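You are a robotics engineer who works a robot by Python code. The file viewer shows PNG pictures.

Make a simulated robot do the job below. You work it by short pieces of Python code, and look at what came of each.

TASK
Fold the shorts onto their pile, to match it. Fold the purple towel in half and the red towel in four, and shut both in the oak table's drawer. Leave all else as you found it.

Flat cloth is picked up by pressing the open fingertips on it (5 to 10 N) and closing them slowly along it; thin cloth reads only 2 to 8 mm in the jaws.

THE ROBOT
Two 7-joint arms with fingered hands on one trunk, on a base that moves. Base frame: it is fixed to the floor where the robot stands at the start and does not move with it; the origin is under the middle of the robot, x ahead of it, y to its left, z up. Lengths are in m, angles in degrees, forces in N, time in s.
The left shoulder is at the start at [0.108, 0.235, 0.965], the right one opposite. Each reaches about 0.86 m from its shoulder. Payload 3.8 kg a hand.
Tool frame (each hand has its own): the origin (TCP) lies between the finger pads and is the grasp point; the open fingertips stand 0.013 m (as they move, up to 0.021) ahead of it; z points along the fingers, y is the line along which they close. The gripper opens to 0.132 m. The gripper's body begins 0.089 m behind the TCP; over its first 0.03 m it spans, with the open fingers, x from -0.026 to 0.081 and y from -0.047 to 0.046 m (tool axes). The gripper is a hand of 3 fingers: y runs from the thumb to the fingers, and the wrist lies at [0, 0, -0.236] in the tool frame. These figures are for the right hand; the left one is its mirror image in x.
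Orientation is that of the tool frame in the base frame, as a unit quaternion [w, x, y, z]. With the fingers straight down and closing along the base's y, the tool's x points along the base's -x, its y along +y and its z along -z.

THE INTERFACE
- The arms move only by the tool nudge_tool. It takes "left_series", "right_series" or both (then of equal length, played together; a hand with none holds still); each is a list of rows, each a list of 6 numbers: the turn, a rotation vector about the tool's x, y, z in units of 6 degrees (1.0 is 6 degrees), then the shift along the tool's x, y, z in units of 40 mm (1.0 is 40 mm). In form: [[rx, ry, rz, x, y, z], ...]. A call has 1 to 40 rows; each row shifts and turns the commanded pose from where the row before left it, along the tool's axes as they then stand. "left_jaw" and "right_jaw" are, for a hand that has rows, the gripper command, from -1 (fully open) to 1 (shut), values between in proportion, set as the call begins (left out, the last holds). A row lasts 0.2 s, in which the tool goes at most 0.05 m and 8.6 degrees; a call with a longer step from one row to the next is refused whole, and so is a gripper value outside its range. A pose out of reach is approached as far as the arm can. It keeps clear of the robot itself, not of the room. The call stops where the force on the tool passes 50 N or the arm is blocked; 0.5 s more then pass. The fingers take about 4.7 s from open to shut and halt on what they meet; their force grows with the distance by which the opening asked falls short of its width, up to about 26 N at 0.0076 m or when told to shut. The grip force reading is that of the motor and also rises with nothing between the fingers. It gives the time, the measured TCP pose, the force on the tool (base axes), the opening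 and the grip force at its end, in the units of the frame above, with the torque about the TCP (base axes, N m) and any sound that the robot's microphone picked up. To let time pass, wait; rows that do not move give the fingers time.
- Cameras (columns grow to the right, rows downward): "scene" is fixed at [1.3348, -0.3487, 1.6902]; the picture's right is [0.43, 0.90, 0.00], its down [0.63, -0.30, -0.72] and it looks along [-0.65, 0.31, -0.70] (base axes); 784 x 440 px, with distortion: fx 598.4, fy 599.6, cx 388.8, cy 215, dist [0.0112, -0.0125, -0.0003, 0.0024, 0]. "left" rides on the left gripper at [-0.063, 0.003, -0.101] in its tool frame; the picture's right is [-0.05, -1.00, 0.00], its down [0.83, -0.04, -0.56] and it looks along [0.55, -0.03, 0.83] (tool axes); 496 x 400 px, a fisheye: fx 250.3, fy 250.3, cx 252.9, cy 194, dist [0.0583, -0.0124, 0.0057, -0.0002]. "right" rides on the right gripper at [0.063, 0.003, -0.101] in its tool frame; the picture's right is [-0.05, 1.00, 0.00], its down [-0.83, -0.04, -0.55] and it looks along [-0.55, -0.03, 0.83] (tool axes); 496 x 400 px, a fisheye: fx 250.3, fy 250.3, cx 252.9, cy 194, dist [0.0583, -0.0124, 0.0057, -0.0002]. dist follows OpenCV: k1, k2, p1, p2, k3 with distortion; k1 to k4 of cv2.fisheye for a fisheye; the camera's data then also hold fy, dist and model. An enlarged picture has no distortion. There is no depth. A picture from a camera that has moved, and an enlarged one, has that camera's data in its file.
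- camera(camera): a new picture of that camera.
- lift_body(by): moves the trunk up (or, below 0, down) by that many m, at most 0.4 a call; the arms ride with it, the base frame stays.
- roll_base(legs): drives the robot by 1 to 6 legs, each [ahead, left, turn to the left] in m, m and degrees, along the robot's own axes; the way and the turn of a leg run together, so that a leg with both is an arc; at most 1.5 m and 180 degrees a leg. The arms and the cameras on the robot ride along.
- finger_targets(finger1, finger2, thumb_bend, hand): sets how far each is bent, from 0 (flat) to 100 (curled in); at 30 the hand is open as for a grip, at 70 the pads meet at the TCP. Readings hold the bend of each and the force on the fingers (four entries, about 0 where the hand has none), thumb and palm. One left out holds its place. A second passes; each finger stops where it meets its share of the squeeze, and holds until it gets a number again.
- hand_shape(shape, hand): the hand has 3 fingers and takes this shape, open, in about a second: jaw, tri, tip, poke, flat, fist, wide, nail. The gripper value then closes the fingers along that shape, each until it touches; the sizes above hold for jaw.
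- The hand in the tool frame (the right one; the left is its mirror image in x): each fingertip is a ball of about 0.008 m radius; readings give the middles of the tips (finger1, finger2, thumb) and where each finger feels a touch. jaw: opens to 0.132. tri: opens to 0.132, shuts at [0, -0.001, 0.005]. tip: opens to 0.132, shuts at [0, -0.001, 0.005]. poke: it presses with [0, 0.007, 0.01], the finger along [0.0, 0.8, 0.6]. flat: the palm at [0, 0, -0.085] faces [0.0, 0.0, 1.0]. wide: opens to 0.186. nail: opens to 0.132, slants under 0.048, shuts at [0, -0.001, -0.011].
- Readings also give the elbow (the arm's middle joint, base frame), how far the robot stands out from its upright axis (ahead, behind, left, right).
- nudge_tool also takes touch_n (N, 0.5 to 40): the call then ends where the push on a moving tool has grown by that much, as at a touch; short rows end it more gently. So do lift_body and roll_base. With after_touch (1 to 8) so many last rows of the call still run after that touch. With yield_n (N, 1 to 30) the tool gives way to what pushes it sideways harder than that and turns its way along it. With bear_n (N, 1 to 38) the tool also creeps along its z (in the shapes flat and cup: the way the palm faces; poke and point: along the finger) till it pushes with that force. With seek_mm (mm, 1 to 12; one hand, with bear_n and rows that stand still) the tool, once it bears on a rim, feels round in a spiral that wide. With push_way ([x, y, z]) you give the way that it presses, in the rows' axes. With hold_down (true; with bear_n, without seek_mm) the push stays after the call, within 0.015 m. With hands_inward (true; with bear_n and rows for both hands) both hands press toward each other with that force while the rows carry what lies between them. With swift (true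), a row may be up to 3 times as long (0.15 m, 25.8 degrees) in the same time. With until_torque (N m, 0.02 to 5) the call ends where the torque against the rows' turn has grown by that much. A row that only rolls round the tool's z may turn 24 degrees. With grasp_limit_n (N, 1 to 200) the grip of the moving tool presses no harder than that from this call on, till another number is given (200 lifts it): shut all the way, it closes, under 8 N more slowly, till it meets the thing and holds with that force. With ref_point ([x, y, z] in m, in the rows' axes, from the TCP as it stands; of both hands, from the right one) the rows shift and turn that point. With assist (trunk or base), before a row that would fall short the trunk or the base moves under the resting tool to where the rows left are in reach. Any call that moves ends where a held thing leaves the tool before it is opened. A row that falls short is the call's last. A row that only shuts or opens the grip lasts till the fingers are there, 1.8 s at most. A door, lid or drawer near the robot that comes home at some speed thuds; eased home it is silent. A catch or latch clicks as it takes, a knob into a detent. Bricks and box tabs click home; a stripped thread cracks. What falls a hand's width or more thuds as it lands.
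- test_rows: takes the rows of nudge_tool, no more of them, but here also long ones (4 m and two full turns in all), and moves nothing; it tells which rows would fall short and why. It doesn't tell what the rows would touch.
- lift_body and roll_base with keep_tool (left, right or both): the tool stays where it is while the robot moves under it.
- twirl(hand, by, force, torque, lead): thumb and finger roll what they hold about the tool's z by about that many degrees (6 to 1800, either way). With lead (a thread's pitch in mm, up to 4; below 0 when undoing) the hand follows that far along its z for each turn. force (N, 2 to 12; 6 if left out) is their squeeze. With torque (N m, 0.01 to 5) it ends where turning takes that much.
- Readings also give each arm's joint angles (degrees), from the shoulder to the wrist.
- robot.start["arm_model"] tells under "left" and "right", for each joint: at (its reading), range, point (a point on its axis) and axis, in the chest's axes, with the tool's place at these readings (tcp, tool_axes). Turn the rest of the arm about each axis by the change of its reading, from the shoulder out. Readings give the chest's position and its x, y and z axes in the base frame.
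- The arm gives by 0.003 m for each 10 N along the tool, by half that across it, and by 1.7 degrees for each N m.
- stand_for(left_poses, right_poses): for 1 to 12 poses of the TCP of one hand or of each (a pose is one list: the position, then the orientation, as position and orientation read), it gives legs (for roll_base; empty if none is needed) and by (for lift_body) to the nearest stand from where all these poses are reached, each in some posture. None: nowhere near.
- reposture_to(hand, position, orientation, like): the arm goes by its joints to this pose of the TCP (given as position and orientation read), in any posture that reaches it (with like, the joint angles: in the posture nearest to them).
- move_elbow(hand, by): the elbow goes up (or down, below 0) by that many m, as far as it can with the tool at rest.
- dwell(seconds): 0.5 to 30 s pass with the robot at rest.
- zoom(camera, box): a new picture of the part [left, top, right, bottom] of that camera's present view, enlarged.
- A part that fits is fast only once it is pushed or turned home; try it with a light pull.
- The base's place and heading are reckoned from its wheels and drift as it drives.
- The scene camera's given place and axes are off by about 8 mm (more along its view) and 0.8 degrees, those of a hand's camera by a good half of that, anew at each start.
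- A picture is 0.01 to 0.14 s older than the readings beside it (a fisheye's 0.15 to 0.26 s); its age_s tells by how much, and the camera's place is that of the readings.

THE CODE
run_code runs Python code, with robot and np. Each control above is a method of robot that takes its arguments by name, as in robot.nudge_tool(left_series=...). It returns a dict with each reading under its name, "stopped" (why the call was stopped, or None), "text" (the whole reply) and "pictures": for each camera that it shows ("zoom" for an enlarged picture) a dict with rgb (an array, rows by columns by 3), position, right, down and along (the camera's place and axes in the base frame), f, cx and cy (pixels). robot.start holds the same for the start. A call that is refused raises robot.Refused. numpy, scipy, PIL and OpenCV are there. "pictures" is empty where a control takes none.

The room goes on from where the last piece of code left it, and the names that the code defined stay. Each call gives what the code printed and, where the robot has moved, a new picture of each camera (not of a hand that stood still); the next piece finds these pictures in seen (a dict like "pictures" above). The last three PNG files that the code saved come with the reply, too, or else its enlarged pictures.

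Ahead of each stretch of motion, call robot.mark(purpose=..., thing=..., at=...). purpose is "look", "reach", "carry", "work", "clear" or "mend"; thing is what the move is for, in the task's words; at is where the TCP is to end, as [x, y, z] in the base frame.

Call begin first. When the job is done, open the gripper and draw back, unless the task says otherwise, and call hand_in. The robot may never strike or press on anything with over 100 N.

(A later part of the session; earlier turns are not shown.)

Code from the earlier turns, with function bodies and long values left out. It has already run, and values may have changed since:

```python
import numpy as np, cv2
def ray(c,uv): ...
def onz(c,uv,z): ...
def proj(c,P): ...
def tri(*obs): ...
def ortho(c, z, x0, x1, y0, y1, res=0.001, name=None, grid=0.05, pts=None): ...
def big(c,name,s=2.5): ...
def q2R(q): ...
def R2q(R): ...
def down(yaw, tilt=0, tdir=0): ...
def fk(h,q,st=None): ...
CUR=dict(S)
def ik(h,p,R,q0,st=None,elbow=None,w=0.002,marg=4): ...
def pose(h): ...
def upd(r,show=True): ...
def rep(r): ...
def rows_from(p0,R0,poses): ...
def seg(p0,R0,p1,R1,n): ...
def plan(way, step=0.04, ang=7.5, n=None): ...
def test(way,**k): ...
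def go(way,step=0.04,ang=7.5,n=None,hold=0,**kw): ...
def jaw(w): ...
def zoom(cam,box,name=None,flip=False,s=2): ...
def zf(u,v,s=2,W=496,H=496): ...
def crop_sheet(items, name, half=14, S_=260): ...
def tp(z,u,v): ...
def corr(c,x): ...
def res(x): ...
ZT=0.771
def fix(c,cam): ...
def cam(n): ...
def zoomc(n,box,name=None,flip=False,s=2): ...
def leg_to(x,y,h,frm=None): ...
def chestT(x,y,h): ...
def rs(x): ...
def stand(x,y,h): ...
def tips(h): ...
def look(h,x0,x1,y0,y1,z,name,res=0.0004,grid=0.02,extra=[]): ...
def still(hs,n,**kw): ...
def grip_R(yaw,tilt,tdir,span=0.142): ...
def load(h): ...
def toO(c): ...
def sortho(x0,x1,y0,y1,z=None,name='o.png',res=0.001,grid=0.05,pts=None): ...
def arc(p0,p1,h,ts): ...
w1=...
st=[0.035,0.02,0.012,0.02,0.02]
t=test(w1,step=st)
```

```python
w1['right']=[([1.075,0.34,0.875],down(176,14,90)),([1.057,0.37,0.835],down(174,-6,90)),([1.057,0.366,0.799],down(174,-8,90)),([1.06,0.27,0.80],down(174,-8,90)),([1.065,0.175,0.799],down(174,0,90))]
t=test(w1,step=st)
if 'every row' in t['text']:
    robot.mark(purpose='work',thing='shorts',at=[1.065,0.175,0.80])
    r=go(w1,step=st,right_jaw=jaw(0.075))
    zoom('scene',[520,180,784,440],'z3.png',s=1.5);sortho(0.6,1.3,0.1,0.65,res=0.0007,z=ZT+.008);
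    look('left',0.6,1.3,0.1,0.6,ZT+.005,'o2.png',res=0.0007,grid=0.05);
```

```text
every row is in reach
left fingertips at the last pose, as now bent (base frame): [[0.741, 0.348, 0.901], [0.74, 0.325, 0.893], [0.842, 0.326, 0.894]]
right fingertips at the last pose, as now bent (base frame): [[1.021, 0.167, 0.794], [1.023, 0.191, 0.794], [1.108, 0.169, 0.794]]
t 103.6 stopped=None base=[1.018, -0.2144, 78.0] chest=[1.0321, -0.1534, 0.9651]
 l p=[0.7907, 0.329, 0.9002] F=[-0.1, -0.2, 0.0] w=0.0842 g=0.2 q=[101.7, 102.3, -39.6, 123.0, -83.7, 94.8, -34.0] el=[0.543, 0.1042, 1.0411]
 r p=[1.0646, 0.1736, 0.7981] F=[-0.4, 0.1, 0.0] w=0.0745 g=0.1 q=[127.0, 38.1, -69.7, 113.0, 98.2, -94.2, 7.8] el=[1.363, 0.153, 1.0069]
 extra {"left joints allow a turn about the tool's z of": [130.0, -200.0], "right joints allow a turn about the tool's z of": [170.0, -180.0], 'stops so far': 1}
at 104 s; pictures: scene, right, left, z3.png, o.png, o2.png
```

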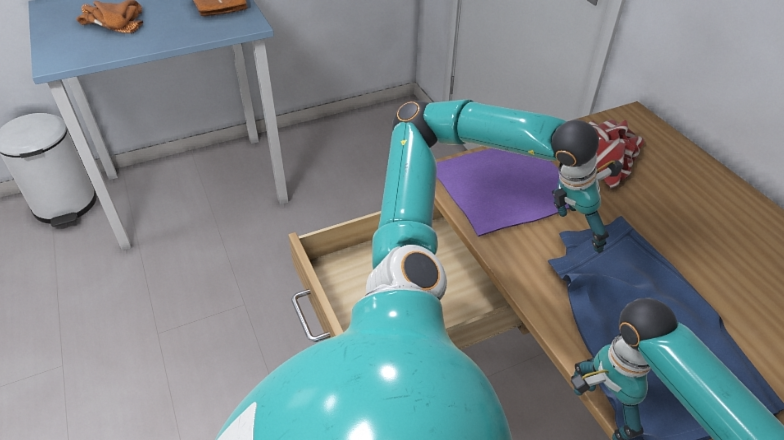

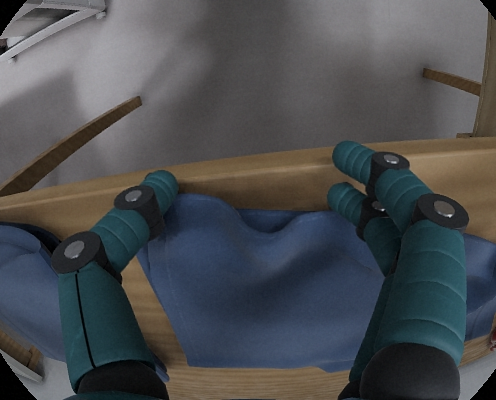

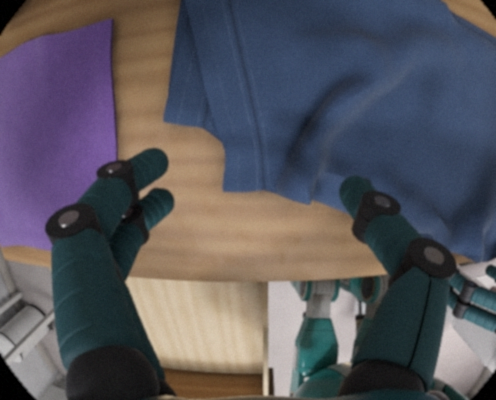

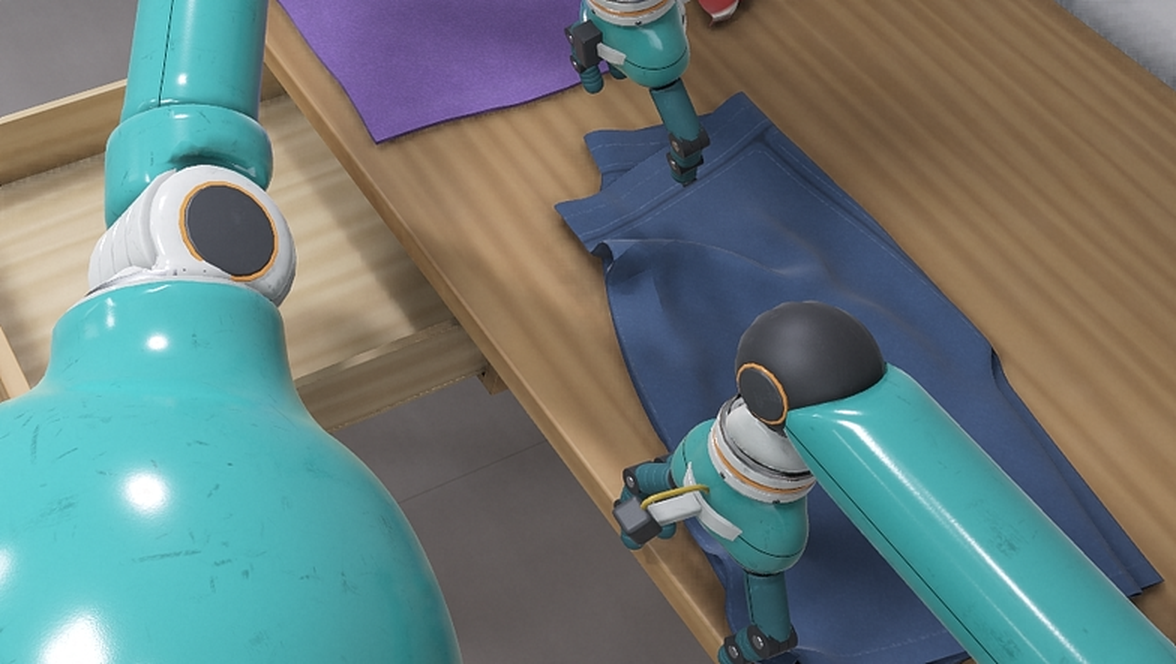

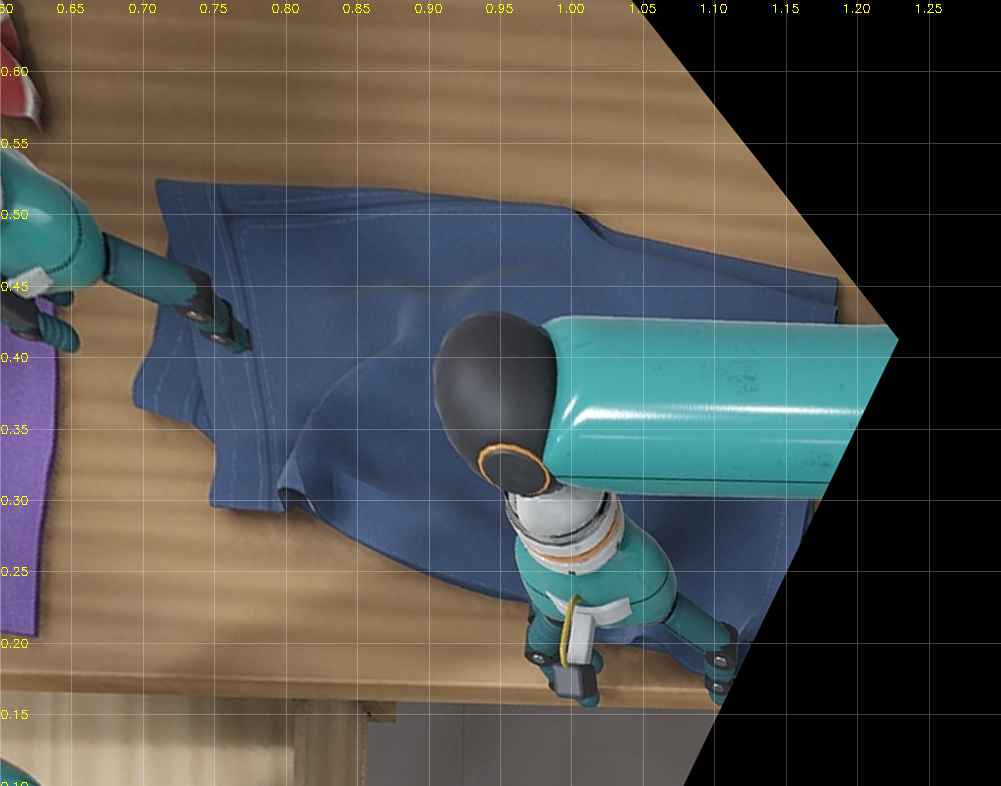

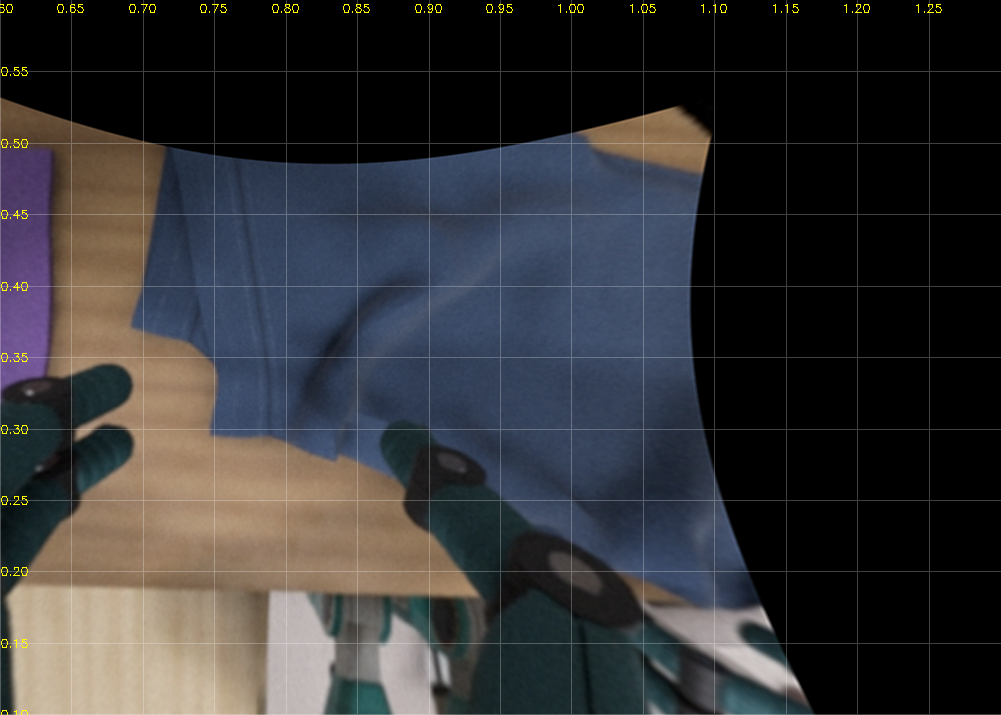

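```python
F0=np.array([0.704,0.389]);T0_=np.array([0.753,0.443])
def two(F,T,z,roll=0):
    d=F-T; yaw=np.degrees(np.arctan2(d[1],d[0])); 
    return np.r_[(F+T)/2,z], down(yaw,roll,yaw), float(np.linalg.norm(d)-0.0165)
p,R,w=two(F0,T0_,0.815,-2); print(p,w)
way={'left':[(p+[0.01,-0.01,0.04],R),(p,R)],'right':[([1.075,0.185,0.86],down(174,10,90)),([1.11,0.24,0.90],down(176,25,90))]}
t=test(way,step=0.03)
if 'every row' in t['text']:
    robot.mark(purpose='mend',thing='shorts',at=p.tolist())
    r=go(way,step=0.03,left_jaw=jaw(w))
    look('left',0.62,0.9,0.26,0.58,ZT-.002,'o1.png',extra=tips('left'));look('right',0.9,1.55,0.15,0.6,ZT+.012,'o2.png',res=0.0006,grid=0.05)
```

```text
[0.7285 0.416  0.815 ] 0.05641776189653659
every row is in reach
left fingertips at the last pose, as now bent (base frame): [[0.686, 0.388, 0.808], [0.704, 0.372, 0.808], [0.764, 0.456, 0.813]]
right fingertips at the last pose, as now bent (base frame): [[1.064, 0.235, 0.892], [1.066, 0.257, 0.902], [1.156, 0.24, 0.895]]
t 106.2 stopped=None base=[1.018, -0.2143, 78.0] chest=[1.0322, -0.1533, 0.9656]
 l p=[0.7285, 0.4171, 0.8146] F=[0.0, -0.1, 0.4] w=0.0562 g=0.1 q=[97.1, 89.6, -48.4, 88.0, -84.8, 98.1, -5.7] el=[0.5729, 0.1569, 0.9951]
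 r p=[1.1099, 0.2412, 0.9003] F=[-0.2, 0.1, -0.4] w=0.0745 g=0.1 q=[135.9, 48.6, -65.7, 119.0, 87.3, -96.8, 2.6] el=[1.4049, 0.123, 1.069]
 extra {"left joints allow a turn about the tool's z of": [160.0, -170.0], "right joints allow a turn about the tool's z of": [170.0, -170.0], 'stops so far': 1}
at 106 s; pictures: scene, right, left, o1.png, o2.png
```

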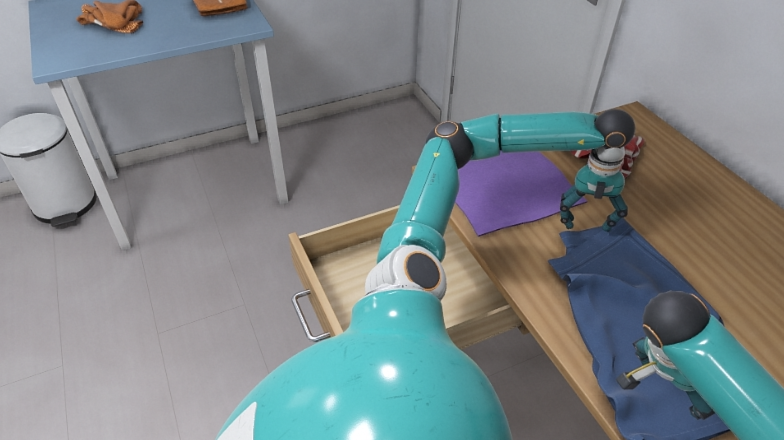

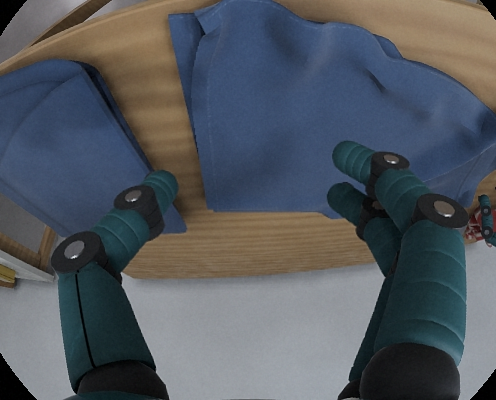

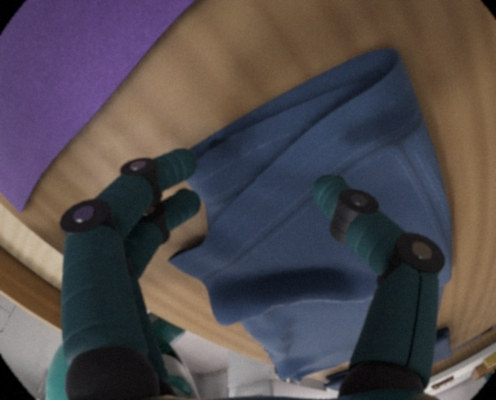

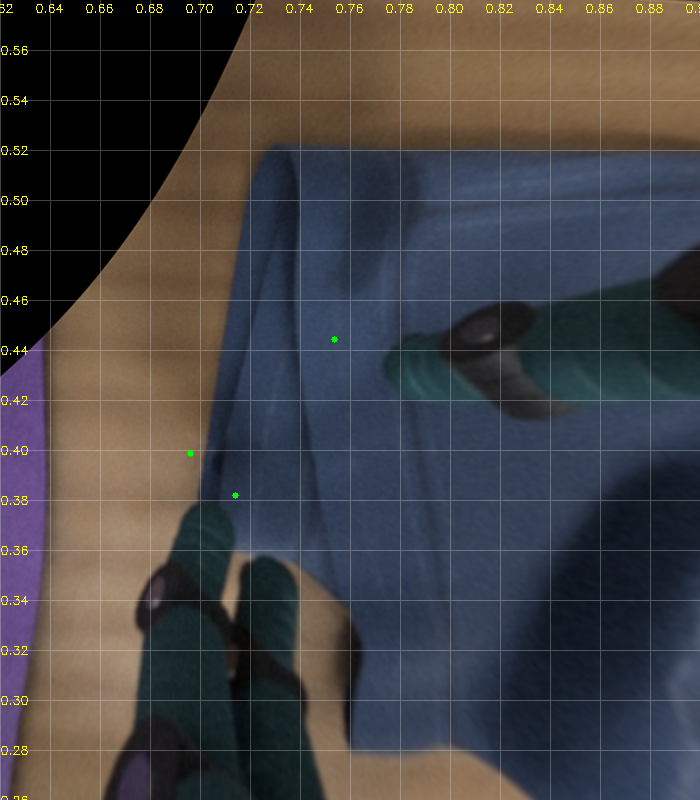

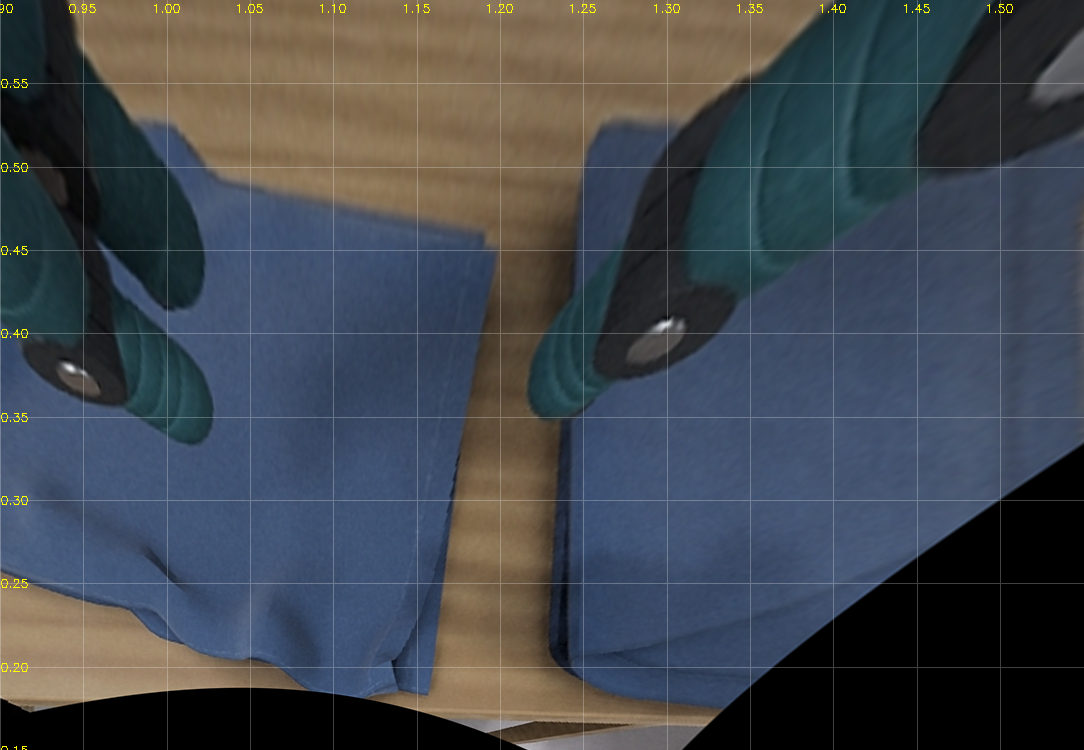

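```python
p0,R0,w0=two(F0+[0.001,0],T0_+[0.001,0],0.786,-2)
r=go({'left':[(p0,R0)]},step=0.015)
r=still(['left'],5,bear_n=5)
print(load('left'))
z=CUR['left_position'][2]
F1=np.array([0.703,0.349]);T1=np.array([0.732,0.478])
p1,R1,w1_=two(F1,T1,z,-1.2); print(w1_)
if CUR['left_wrist_force'][2]>2.5:
    r=go({'left':[(p1,R1)]},n=11,left_jaw=jaw(w1_),bear_n=5)
    print(load('left'))
sortho(0.6,1.0,0.2,0.62,res=0.0005,z=ZT+.008);
```

```text
t 107.0 stopped=None base=[1.018, -0.2144, 78.0] chest=[1.0321, -0.1533, 0.9656]
 l p=[0.7297, 0.4161, 0.7854] F=[-0.1, 0.1, 0.5] w=0.0562 g=0.1 q=[93.7, 89.5, -49.1, 89.5, -85.5, 94.2, -5.7] el=[0.5701, 0.1549, 0.987]
 r p=[1.1094, 0.2409, 0.9] F=[-0.4, 0.2, -0.1] w=0.0745 g=0.1 q=[136.0, 48.5, -65.8, 119.0, 87.3, -96.8, 2.7] el=[1.404, 0.1231, 1.0689]
 extra {"left joints allow a turn about the tool's z of": [160.0, -170.0], 'stops so far': 1}
t 108.1 stopped=None base=[1.018, -0.2144, 78.0] chest=[1.0322, -0.1536, 0.9656]
 l p=[0.7299, 0.4158, 0.7831] F=[-0.4, 0.0, 4.5] w=0.0564 g=0.0 q=[93.4, 89.5, -49.1, 89.6, -85.6, 93.8, -5.7] el=[0.5698, 0.1551, 0.986]
 r p=[1.11, 0.2411, 0.9002] F=[-0.3, 0.2, -0.1] w=0.0745 g=0.1 q=[135.9, 48.6, -65.8, 118.9, 87.3, -96.8, 2.6] el=[1.404, 0.1231, 1.0689]
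 extra {'left_mean force': [-0.23, -0.23, 2.37], 'right_mean force': [-0.27, 0.16, -0.32], "left joints allow a turn about the tool's z of": [160.0, -170.0], 'stops so far': 1}
{'F': array([-0.3,  0.1, -4.5]), 'T': array([-0.05,  0.02,  0.01]), 'y': 0.011, 'tips': [[0.6972, 0.3976, 0.7776], [0.715, 0.381, 0.7765], [0.7554, 0.4428, 0.7807]]}
0.11571951444472937
t 110.8 stopped=None base=[1.018, -0.2144, 78.0] chest=[1.0322, -0.1536, 0.9656]
 l p=[0.718, 0.4134, 0.7821] F=[0.0, -0.7, 3.1] w=0.1009 g=0.4 q=[92.7, 90.3, -49.0, 89.5, -86.1, 94.4, 23.0] el=[0.567, 0.1521, 0.987]
 r p=[1.1102, 0.2408, 0.9002] F=[-0.4, 0.2, -0.2] w=0.0745 g=0.0 q=[135.9, 48.7, -65.7, 119.0, 87.3, -96.8, 2.6] el=[1.4048, 0.123, 1.069]
 extra {"left joints allow a turn about the tool's z of": [190.0, -140.0], 'stops so far': 1}
{'F': array([ 0.1,  0.6, -3.1]), 'T': array([0.04, 0.09, 0.11]), 'y': -0.013, 'tips': [[0.6938, 0.363, 0.7739], [0.7162, 0.3507, 0.7759], [0.7303, 0.4691, 0.7782]]}
at 111 s; pictures: scene, left, o.png
```

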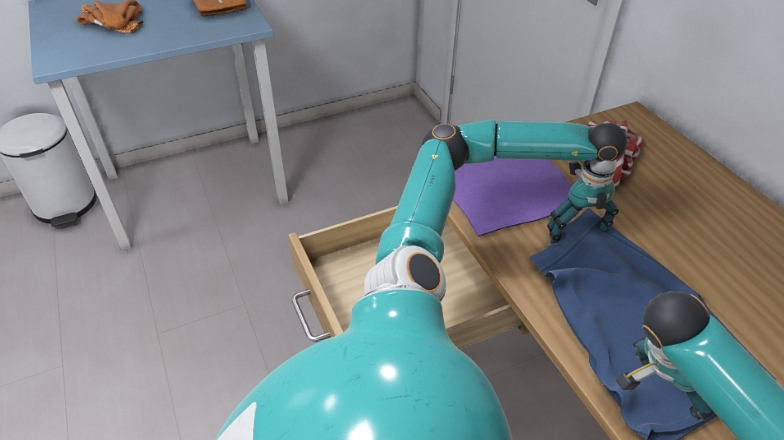

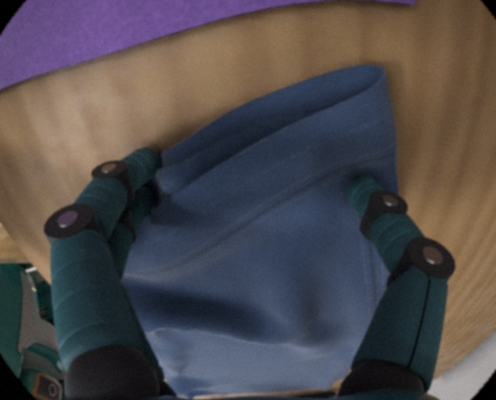

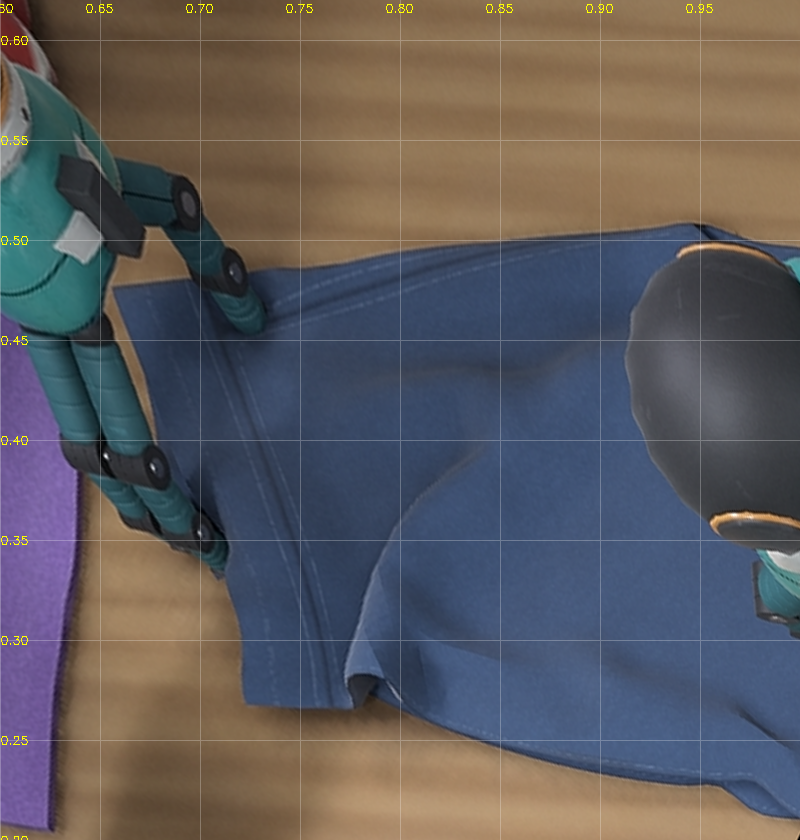

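```python
p,R=pose('left')
F0=np.array([0.748,0.243]);T0_=np.array([0.706,0.348])
p0,R0,w0=two(F0,T0_,0.822,1); print(w0)
robot.mark(purpose='mend',thing='shorts',at=p0.tolist())
r=go({'left':[(p+[0,-0.005,0.04],R),(p0,R0)]},step=0.025,left_jaw=jaw(w0))
look('left',0.62,0.9,0.2,0.52,ZT+.002,'o1.png',extra=tips('left'));sortho(0.6,1.25,0.15,0.62,res=0.0006,z=ZT+.006);
```

```text
0.09658846094982458
t 111.8 stopped=stopped in row 4 (left hand): the held thing left the tool; the commanded pose is now the measured one base=[1.018, -0.2144, 78.0] chest=[1.032, -0.1538, 0.9656]
 l p=[0.7197, 0.3853, 0.8205] F=[-0.3, -0.2, 0.0] w=0.0908 g=0.1 q=[94.6, 94.3, -46.7, 95.2, -82.7, 98.9, 33.9] el=[0.5581, 0.1379, 1.0051]
 r p=[1.11, 0.2407, 0.9004] F=[-0.5, 0.3, -0.3] w=0.0745 g=0.1 q=[135.9, 48.7, -65.7, 119.0, 87.3, -96.8, 2.6] el=[1.4048, 0.123, 1.069]
 extra {"left joints allow a turn about the tool's z of": [200.0, -130.0], 'stops so far': 1, 'stopped in row 4 (left hand)': 'the held thing left the tool; the commanded pose is now the measured one'}
at 112 s; pictures: scene, left, o1.png, o.png
```

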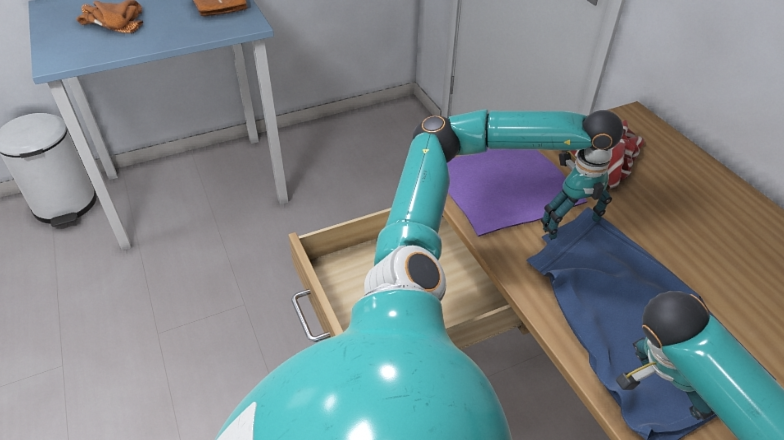

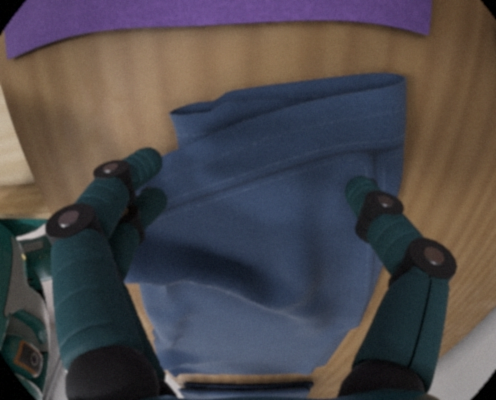

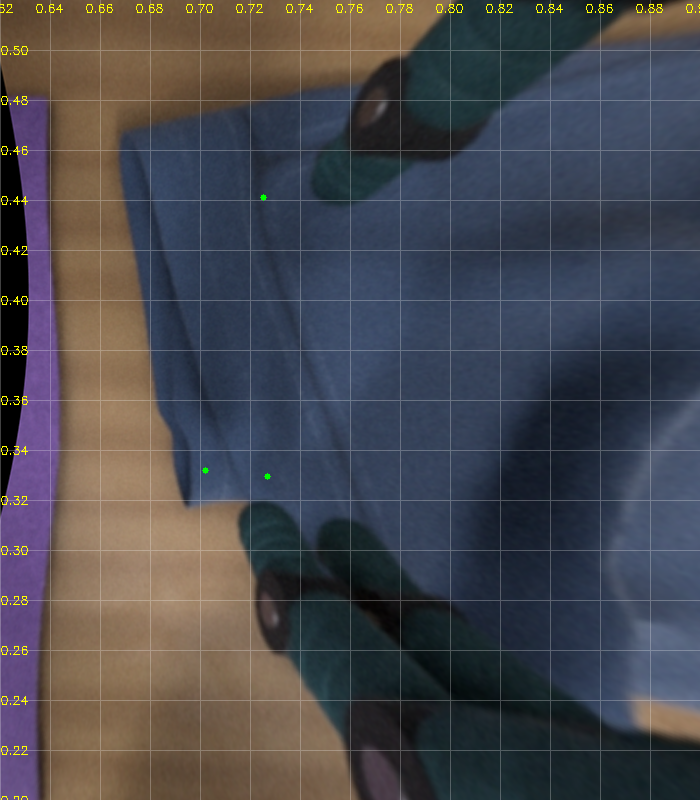

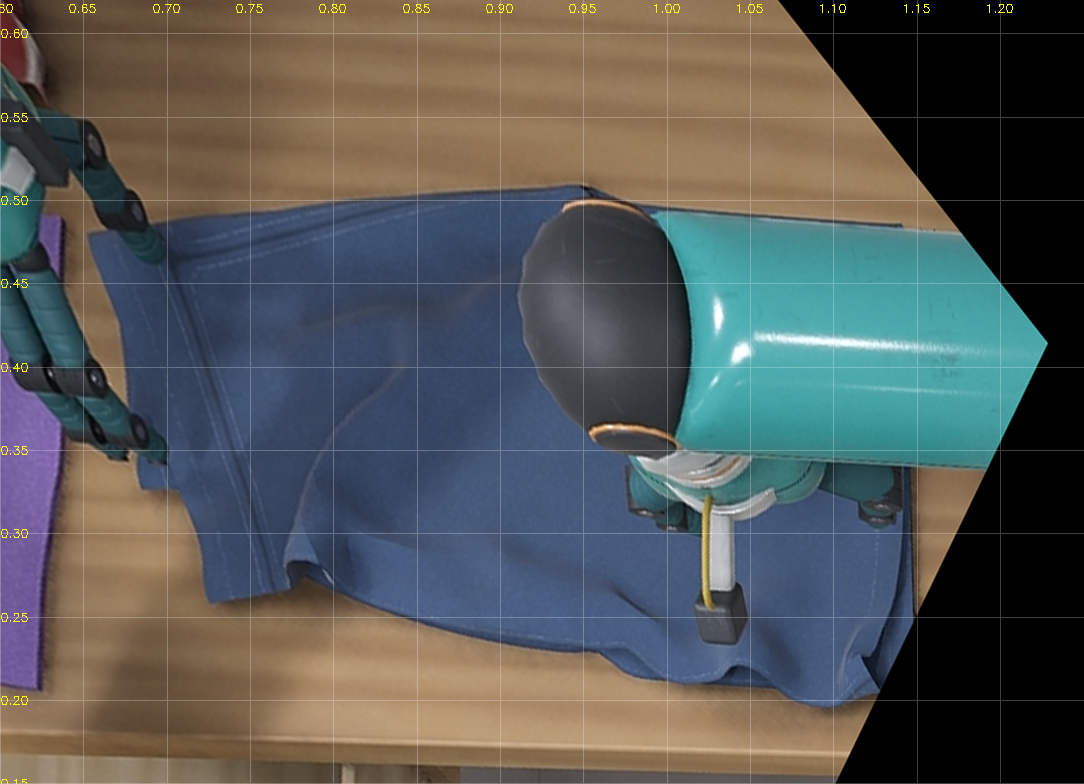

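```python
F0=np.array([0.752,0.236]);T0_=np.array([0.698,0.333])
p0,R0,w0=two(F0,T0_,0.815,0.5); print(w0)
way={'left':[(p0,R0),(p0-[0,0,0.031],R0)]}
t=test(way,step=0.025)
if 'every row' in t['text']:
    r=go(way,step=[0.025,0.012],left_jaw=jaw(w0))
    r=still(['left'],5,bear_n=3)
    print(load('left'))
zoom('left',[60,60,440,330],'z1.png');
```

```text
0.09451801655587264
every row is in reach
left fingertips at the last pose, as now bent (base frame): [[0.742, 0.23, 0.779], [0.763, 0.242, 0.779], [0.698, 0.335, 0.779]]
t 113.9 stopped=None base=[1.018, -0.2143, 78.0] chest=[1.0321, -0.1533, 0.9656]
 l p=[0.7252, 0.2848, 0.7836] F=[-0.4, -0.2, 0.6] w=0.0954 g=0.1 q=[84.3, 111.4, -48.3, 119.6, -74.5, 82.4, 76.2] el=[0.526, 0.0638, 1.0511]
 r p=[1.1101, 0.2412, 0.9001] F=[-0.3, 0.2, -0.2] w=0.0745 g=0.0 q=[135.9, 48.7, -65.7, 119.0, 87.3, -96.8, 2.6] el=[1.4048, 0.123, 1.069]
 extra {"left joints allow a turn about the tool's z of": [240.0, -90.0], 'stops so far': 1}
t 115.2 stopped=None base=[1.018, -0.2144, 78.0] chest=[1.0322, -0.1535, 0.9656]
 l p=[0.7252, 0.2847, 0.7811] F=[-0.3, -0.6, 2.7] w=0.0954 g=0.0 q=[84.0, 111.5, -48.5, 119.9, -74.9, 81.9, 76.4] el=[0.526, 0.0638, 1.0511]
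 r p=[1.1102, 0.241, 0.9002] F=[-0.1, 0.1, -0.2] w=0.0745 g=0.0 q=[135.9, 48.7, -65.7, 119.0, 87.3, -96.8, 2.6] el=[1.4048, 0.123, 1.069]
 extra {'left_mean force': [-0.27, -0.23, 0.97], 'right_mean force': [-0.2, 0.13, -0.17], "left joints allow a turn about the tool's z of": [240.0, -90.0], 'stops so far': 1}
{'F': array([-0.5,  0.4, -2.7]), 'T': array([ 0.18,  0.04, -0.02]), 'y': -0.067, 'tips': [[0.741, 0.2309, 0.7766], [0.7624, 0.2427, 0.7765], [0.6982, 0.3341, 0.7769]]}
at 115 s; pictures: scene, left, z1.png
```

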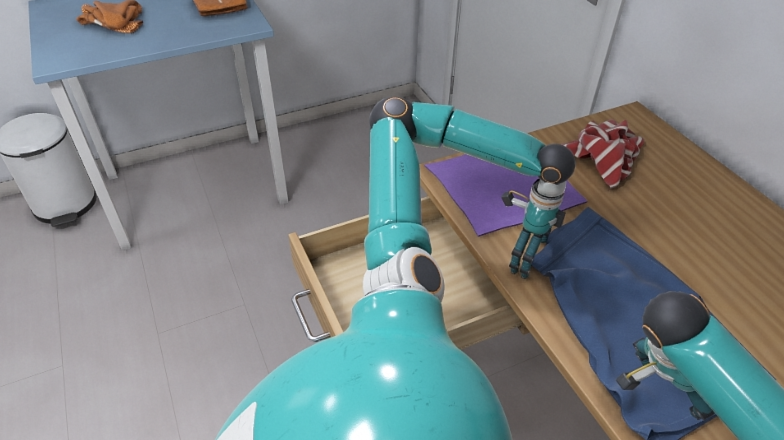

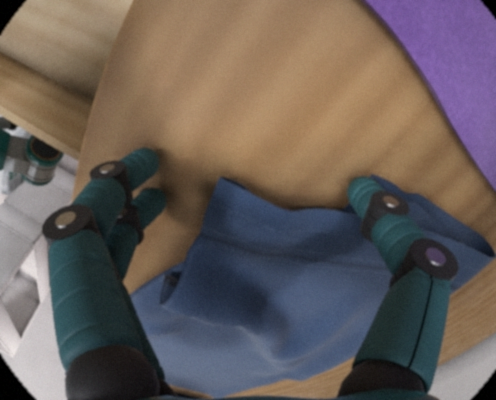

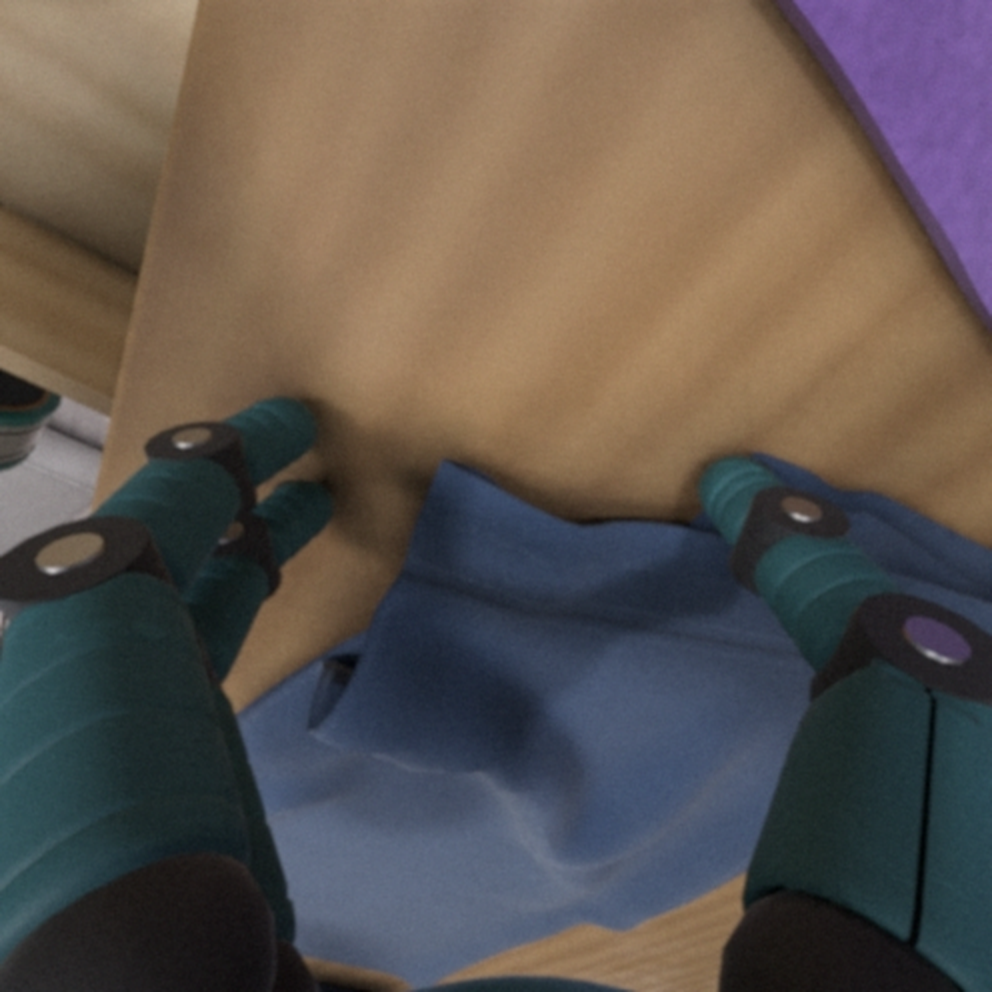

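```python
z=CUR['left_position'][2]-0.001
F1=np.array([0.735,0.302]);T1=np.array([0.698,0.334])
ps=[two(F0+(F1-F0)*k/10,T1,z,0.5+k*0.1) for k in range(1,11)]
print(ps[-1][2])
r=go({'left':[(a,b) for a,b,c in ps]},n=1,hold=1,left_jaw=jaw(ps[-1][2]))
print(load('left'))
zoom('left',[60,60,440,330],'z1.png');sortho(0.6,1.0,0.2,0.62,res=0.0005,z=ZT+.008);
```

```text
0.03241829923454007
t 117.8 stopped=None base=[1.018, -0.2144, 78.0] chest=[1.0322, -0.1537, 0.9656]
 l p=[0.7171, 0.3173, 0.7797] F=[0.1, -1.4, 3.5] w=0.0118 g=0.9 q=[84.1, 106.2, -47.5, 110.8, -75.7, 85.8, 92.2] el=[0.531, 0.0858, 1.0318]
 r p=[1.1102, 0.2408, 0.9003] F=[-0.3, 0.1, -0.1] w=0.0745 g=0.1 q=[135.9, 48.7, -65.7, 119.0, 87.3, -96.8, 2.6] el=[1.4048, 0.123, 1.069]
 extra {'left_touch': [[-0.0112, 0.0061, 0.0131], None, [-0.0004, -0.016, 0.0136]], "left joints allow a turn about the tool's z of": [260.0, -80.0], 'stops so far': 1}
{'F': array([-1. ,  1.1, -3.5]), 'T': array([0.03, 0.01, 0.01]), 'y': -0.01, 'tips': [[0.7154, 0.3026, 0.7762], [0.7314, 0.3209, 0.7764], [0.7053, 0.3263, 0.7774]]}
at 118 s; pictures: scene, left, z1.png, o.png
```

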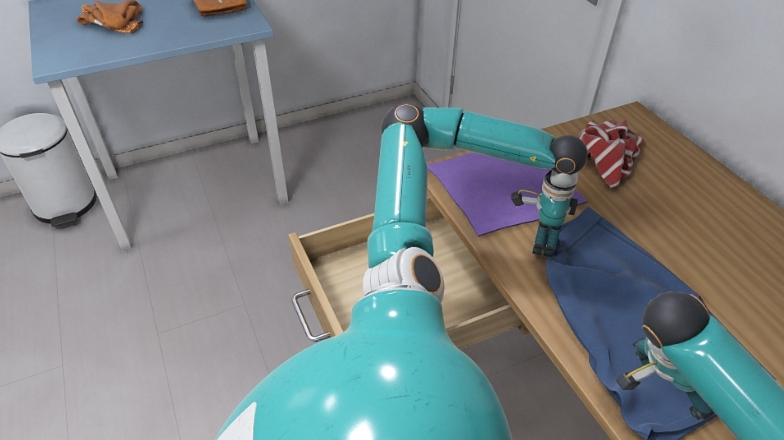

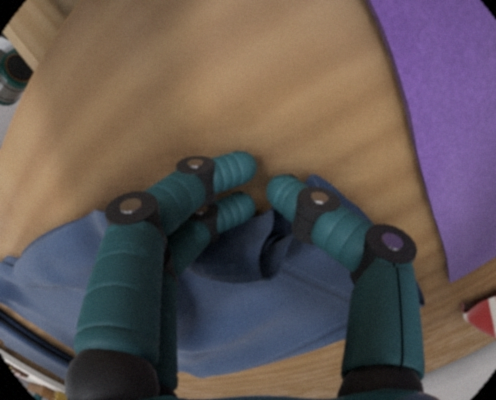

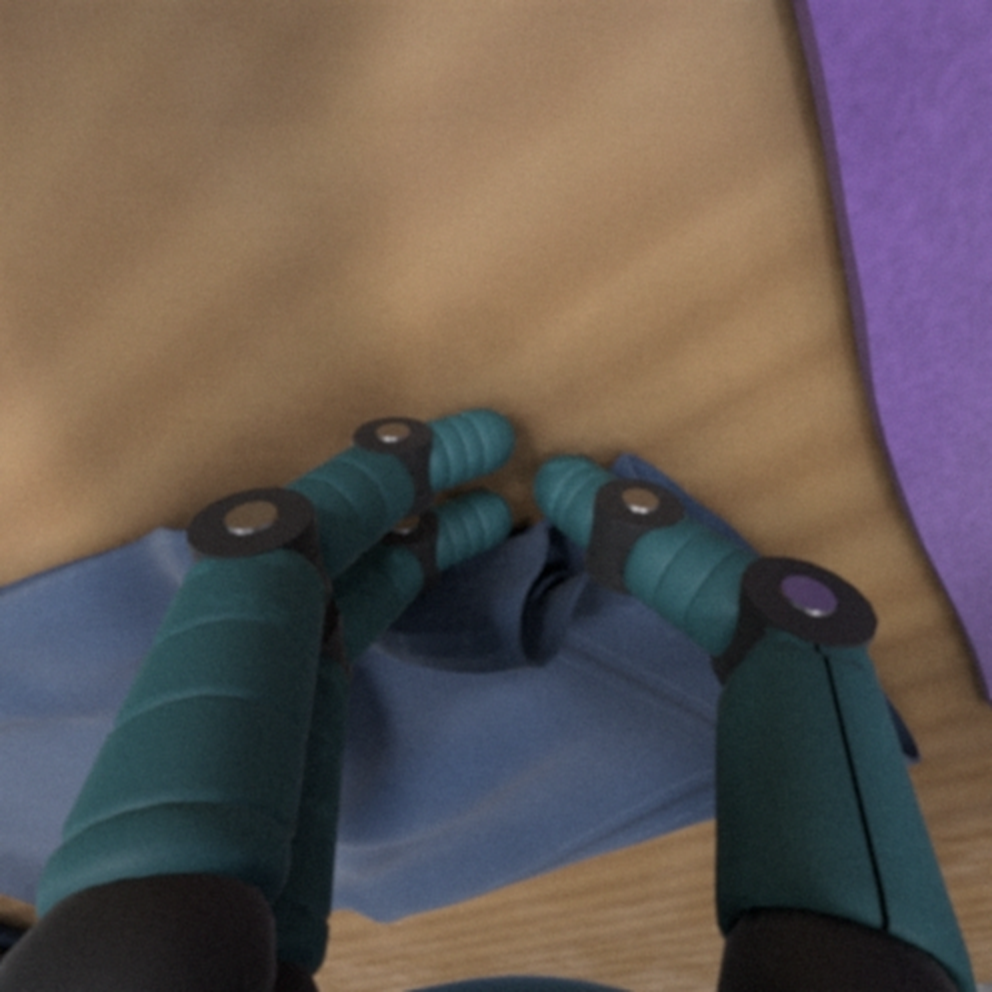

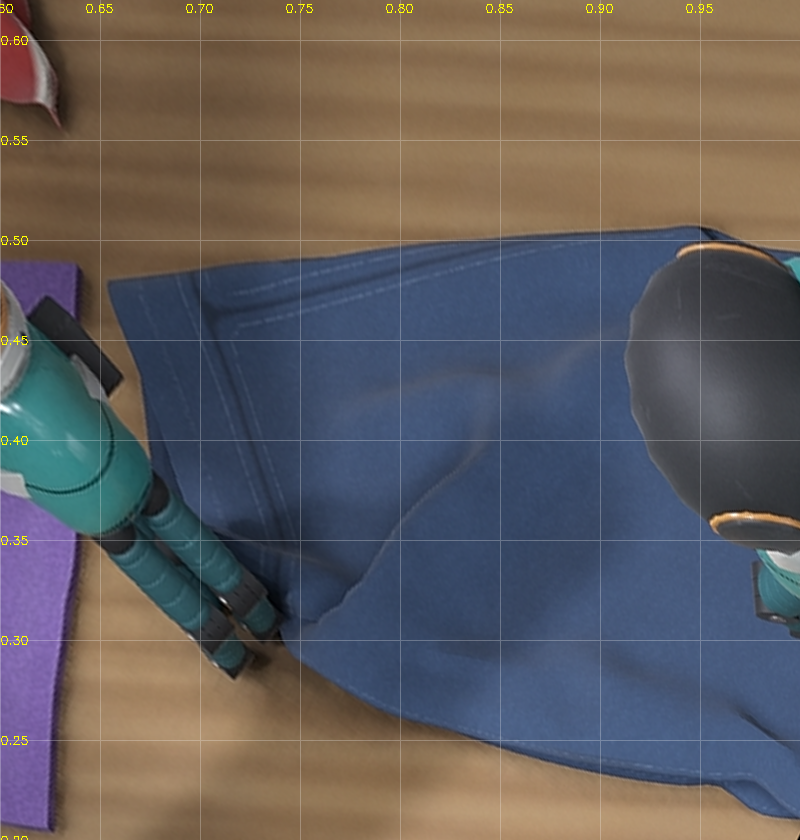

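```python
p,R=pose('left')
robot.mark(purpose='clear',thing='shorts',at=(p+[0,0,0.06]).tolist())
r=go({'left':[(p+[-0.004,-0.003,0.02],R),(p+[0.0,-0.005,0.06],down(275))]},step=[0.006,0.02],left_jaw=jaw(0.05))
zoom('left',[60,60,460,360],'z1.png');sortho(0.6,1.0,0.2,0.62,res=0.0005,z=ZT+.008);zoom('scene',[520,190,660,300],'z3.png',s=1.5);
```

```text
t 120.2 stopped=None base=[1.018, -0.2144, 78.0] chest=[1.0321, -0.1534, 0.9656]
 l p=[0.7167, 0.3131, 0.8386] F=[-0.2, 0.0, 0.1] w=0.0494 g=0.1 q=[87.3, 107.0, -40.8, 109.8, -72.7, 95.0, 48.9] el=[0.531, 0.0819, 1.0409]
 r p=[1.1101, 0.2411, 0.9001] F=[-0.3, 0.0, -0.1] w=0.0745 g=0.0 q=[135.9, 48.7, -65.7, 119.0, 87.3, -96.8, 2.6] el=[1.4048, 0.123, 1.069]
 extra {"left joints allow a turn about the tool's z of": [220.0, -120.0], 'stops so far': 1}
at 120 s; pictures: scene, left, z1.png, o.png, z3.png
```

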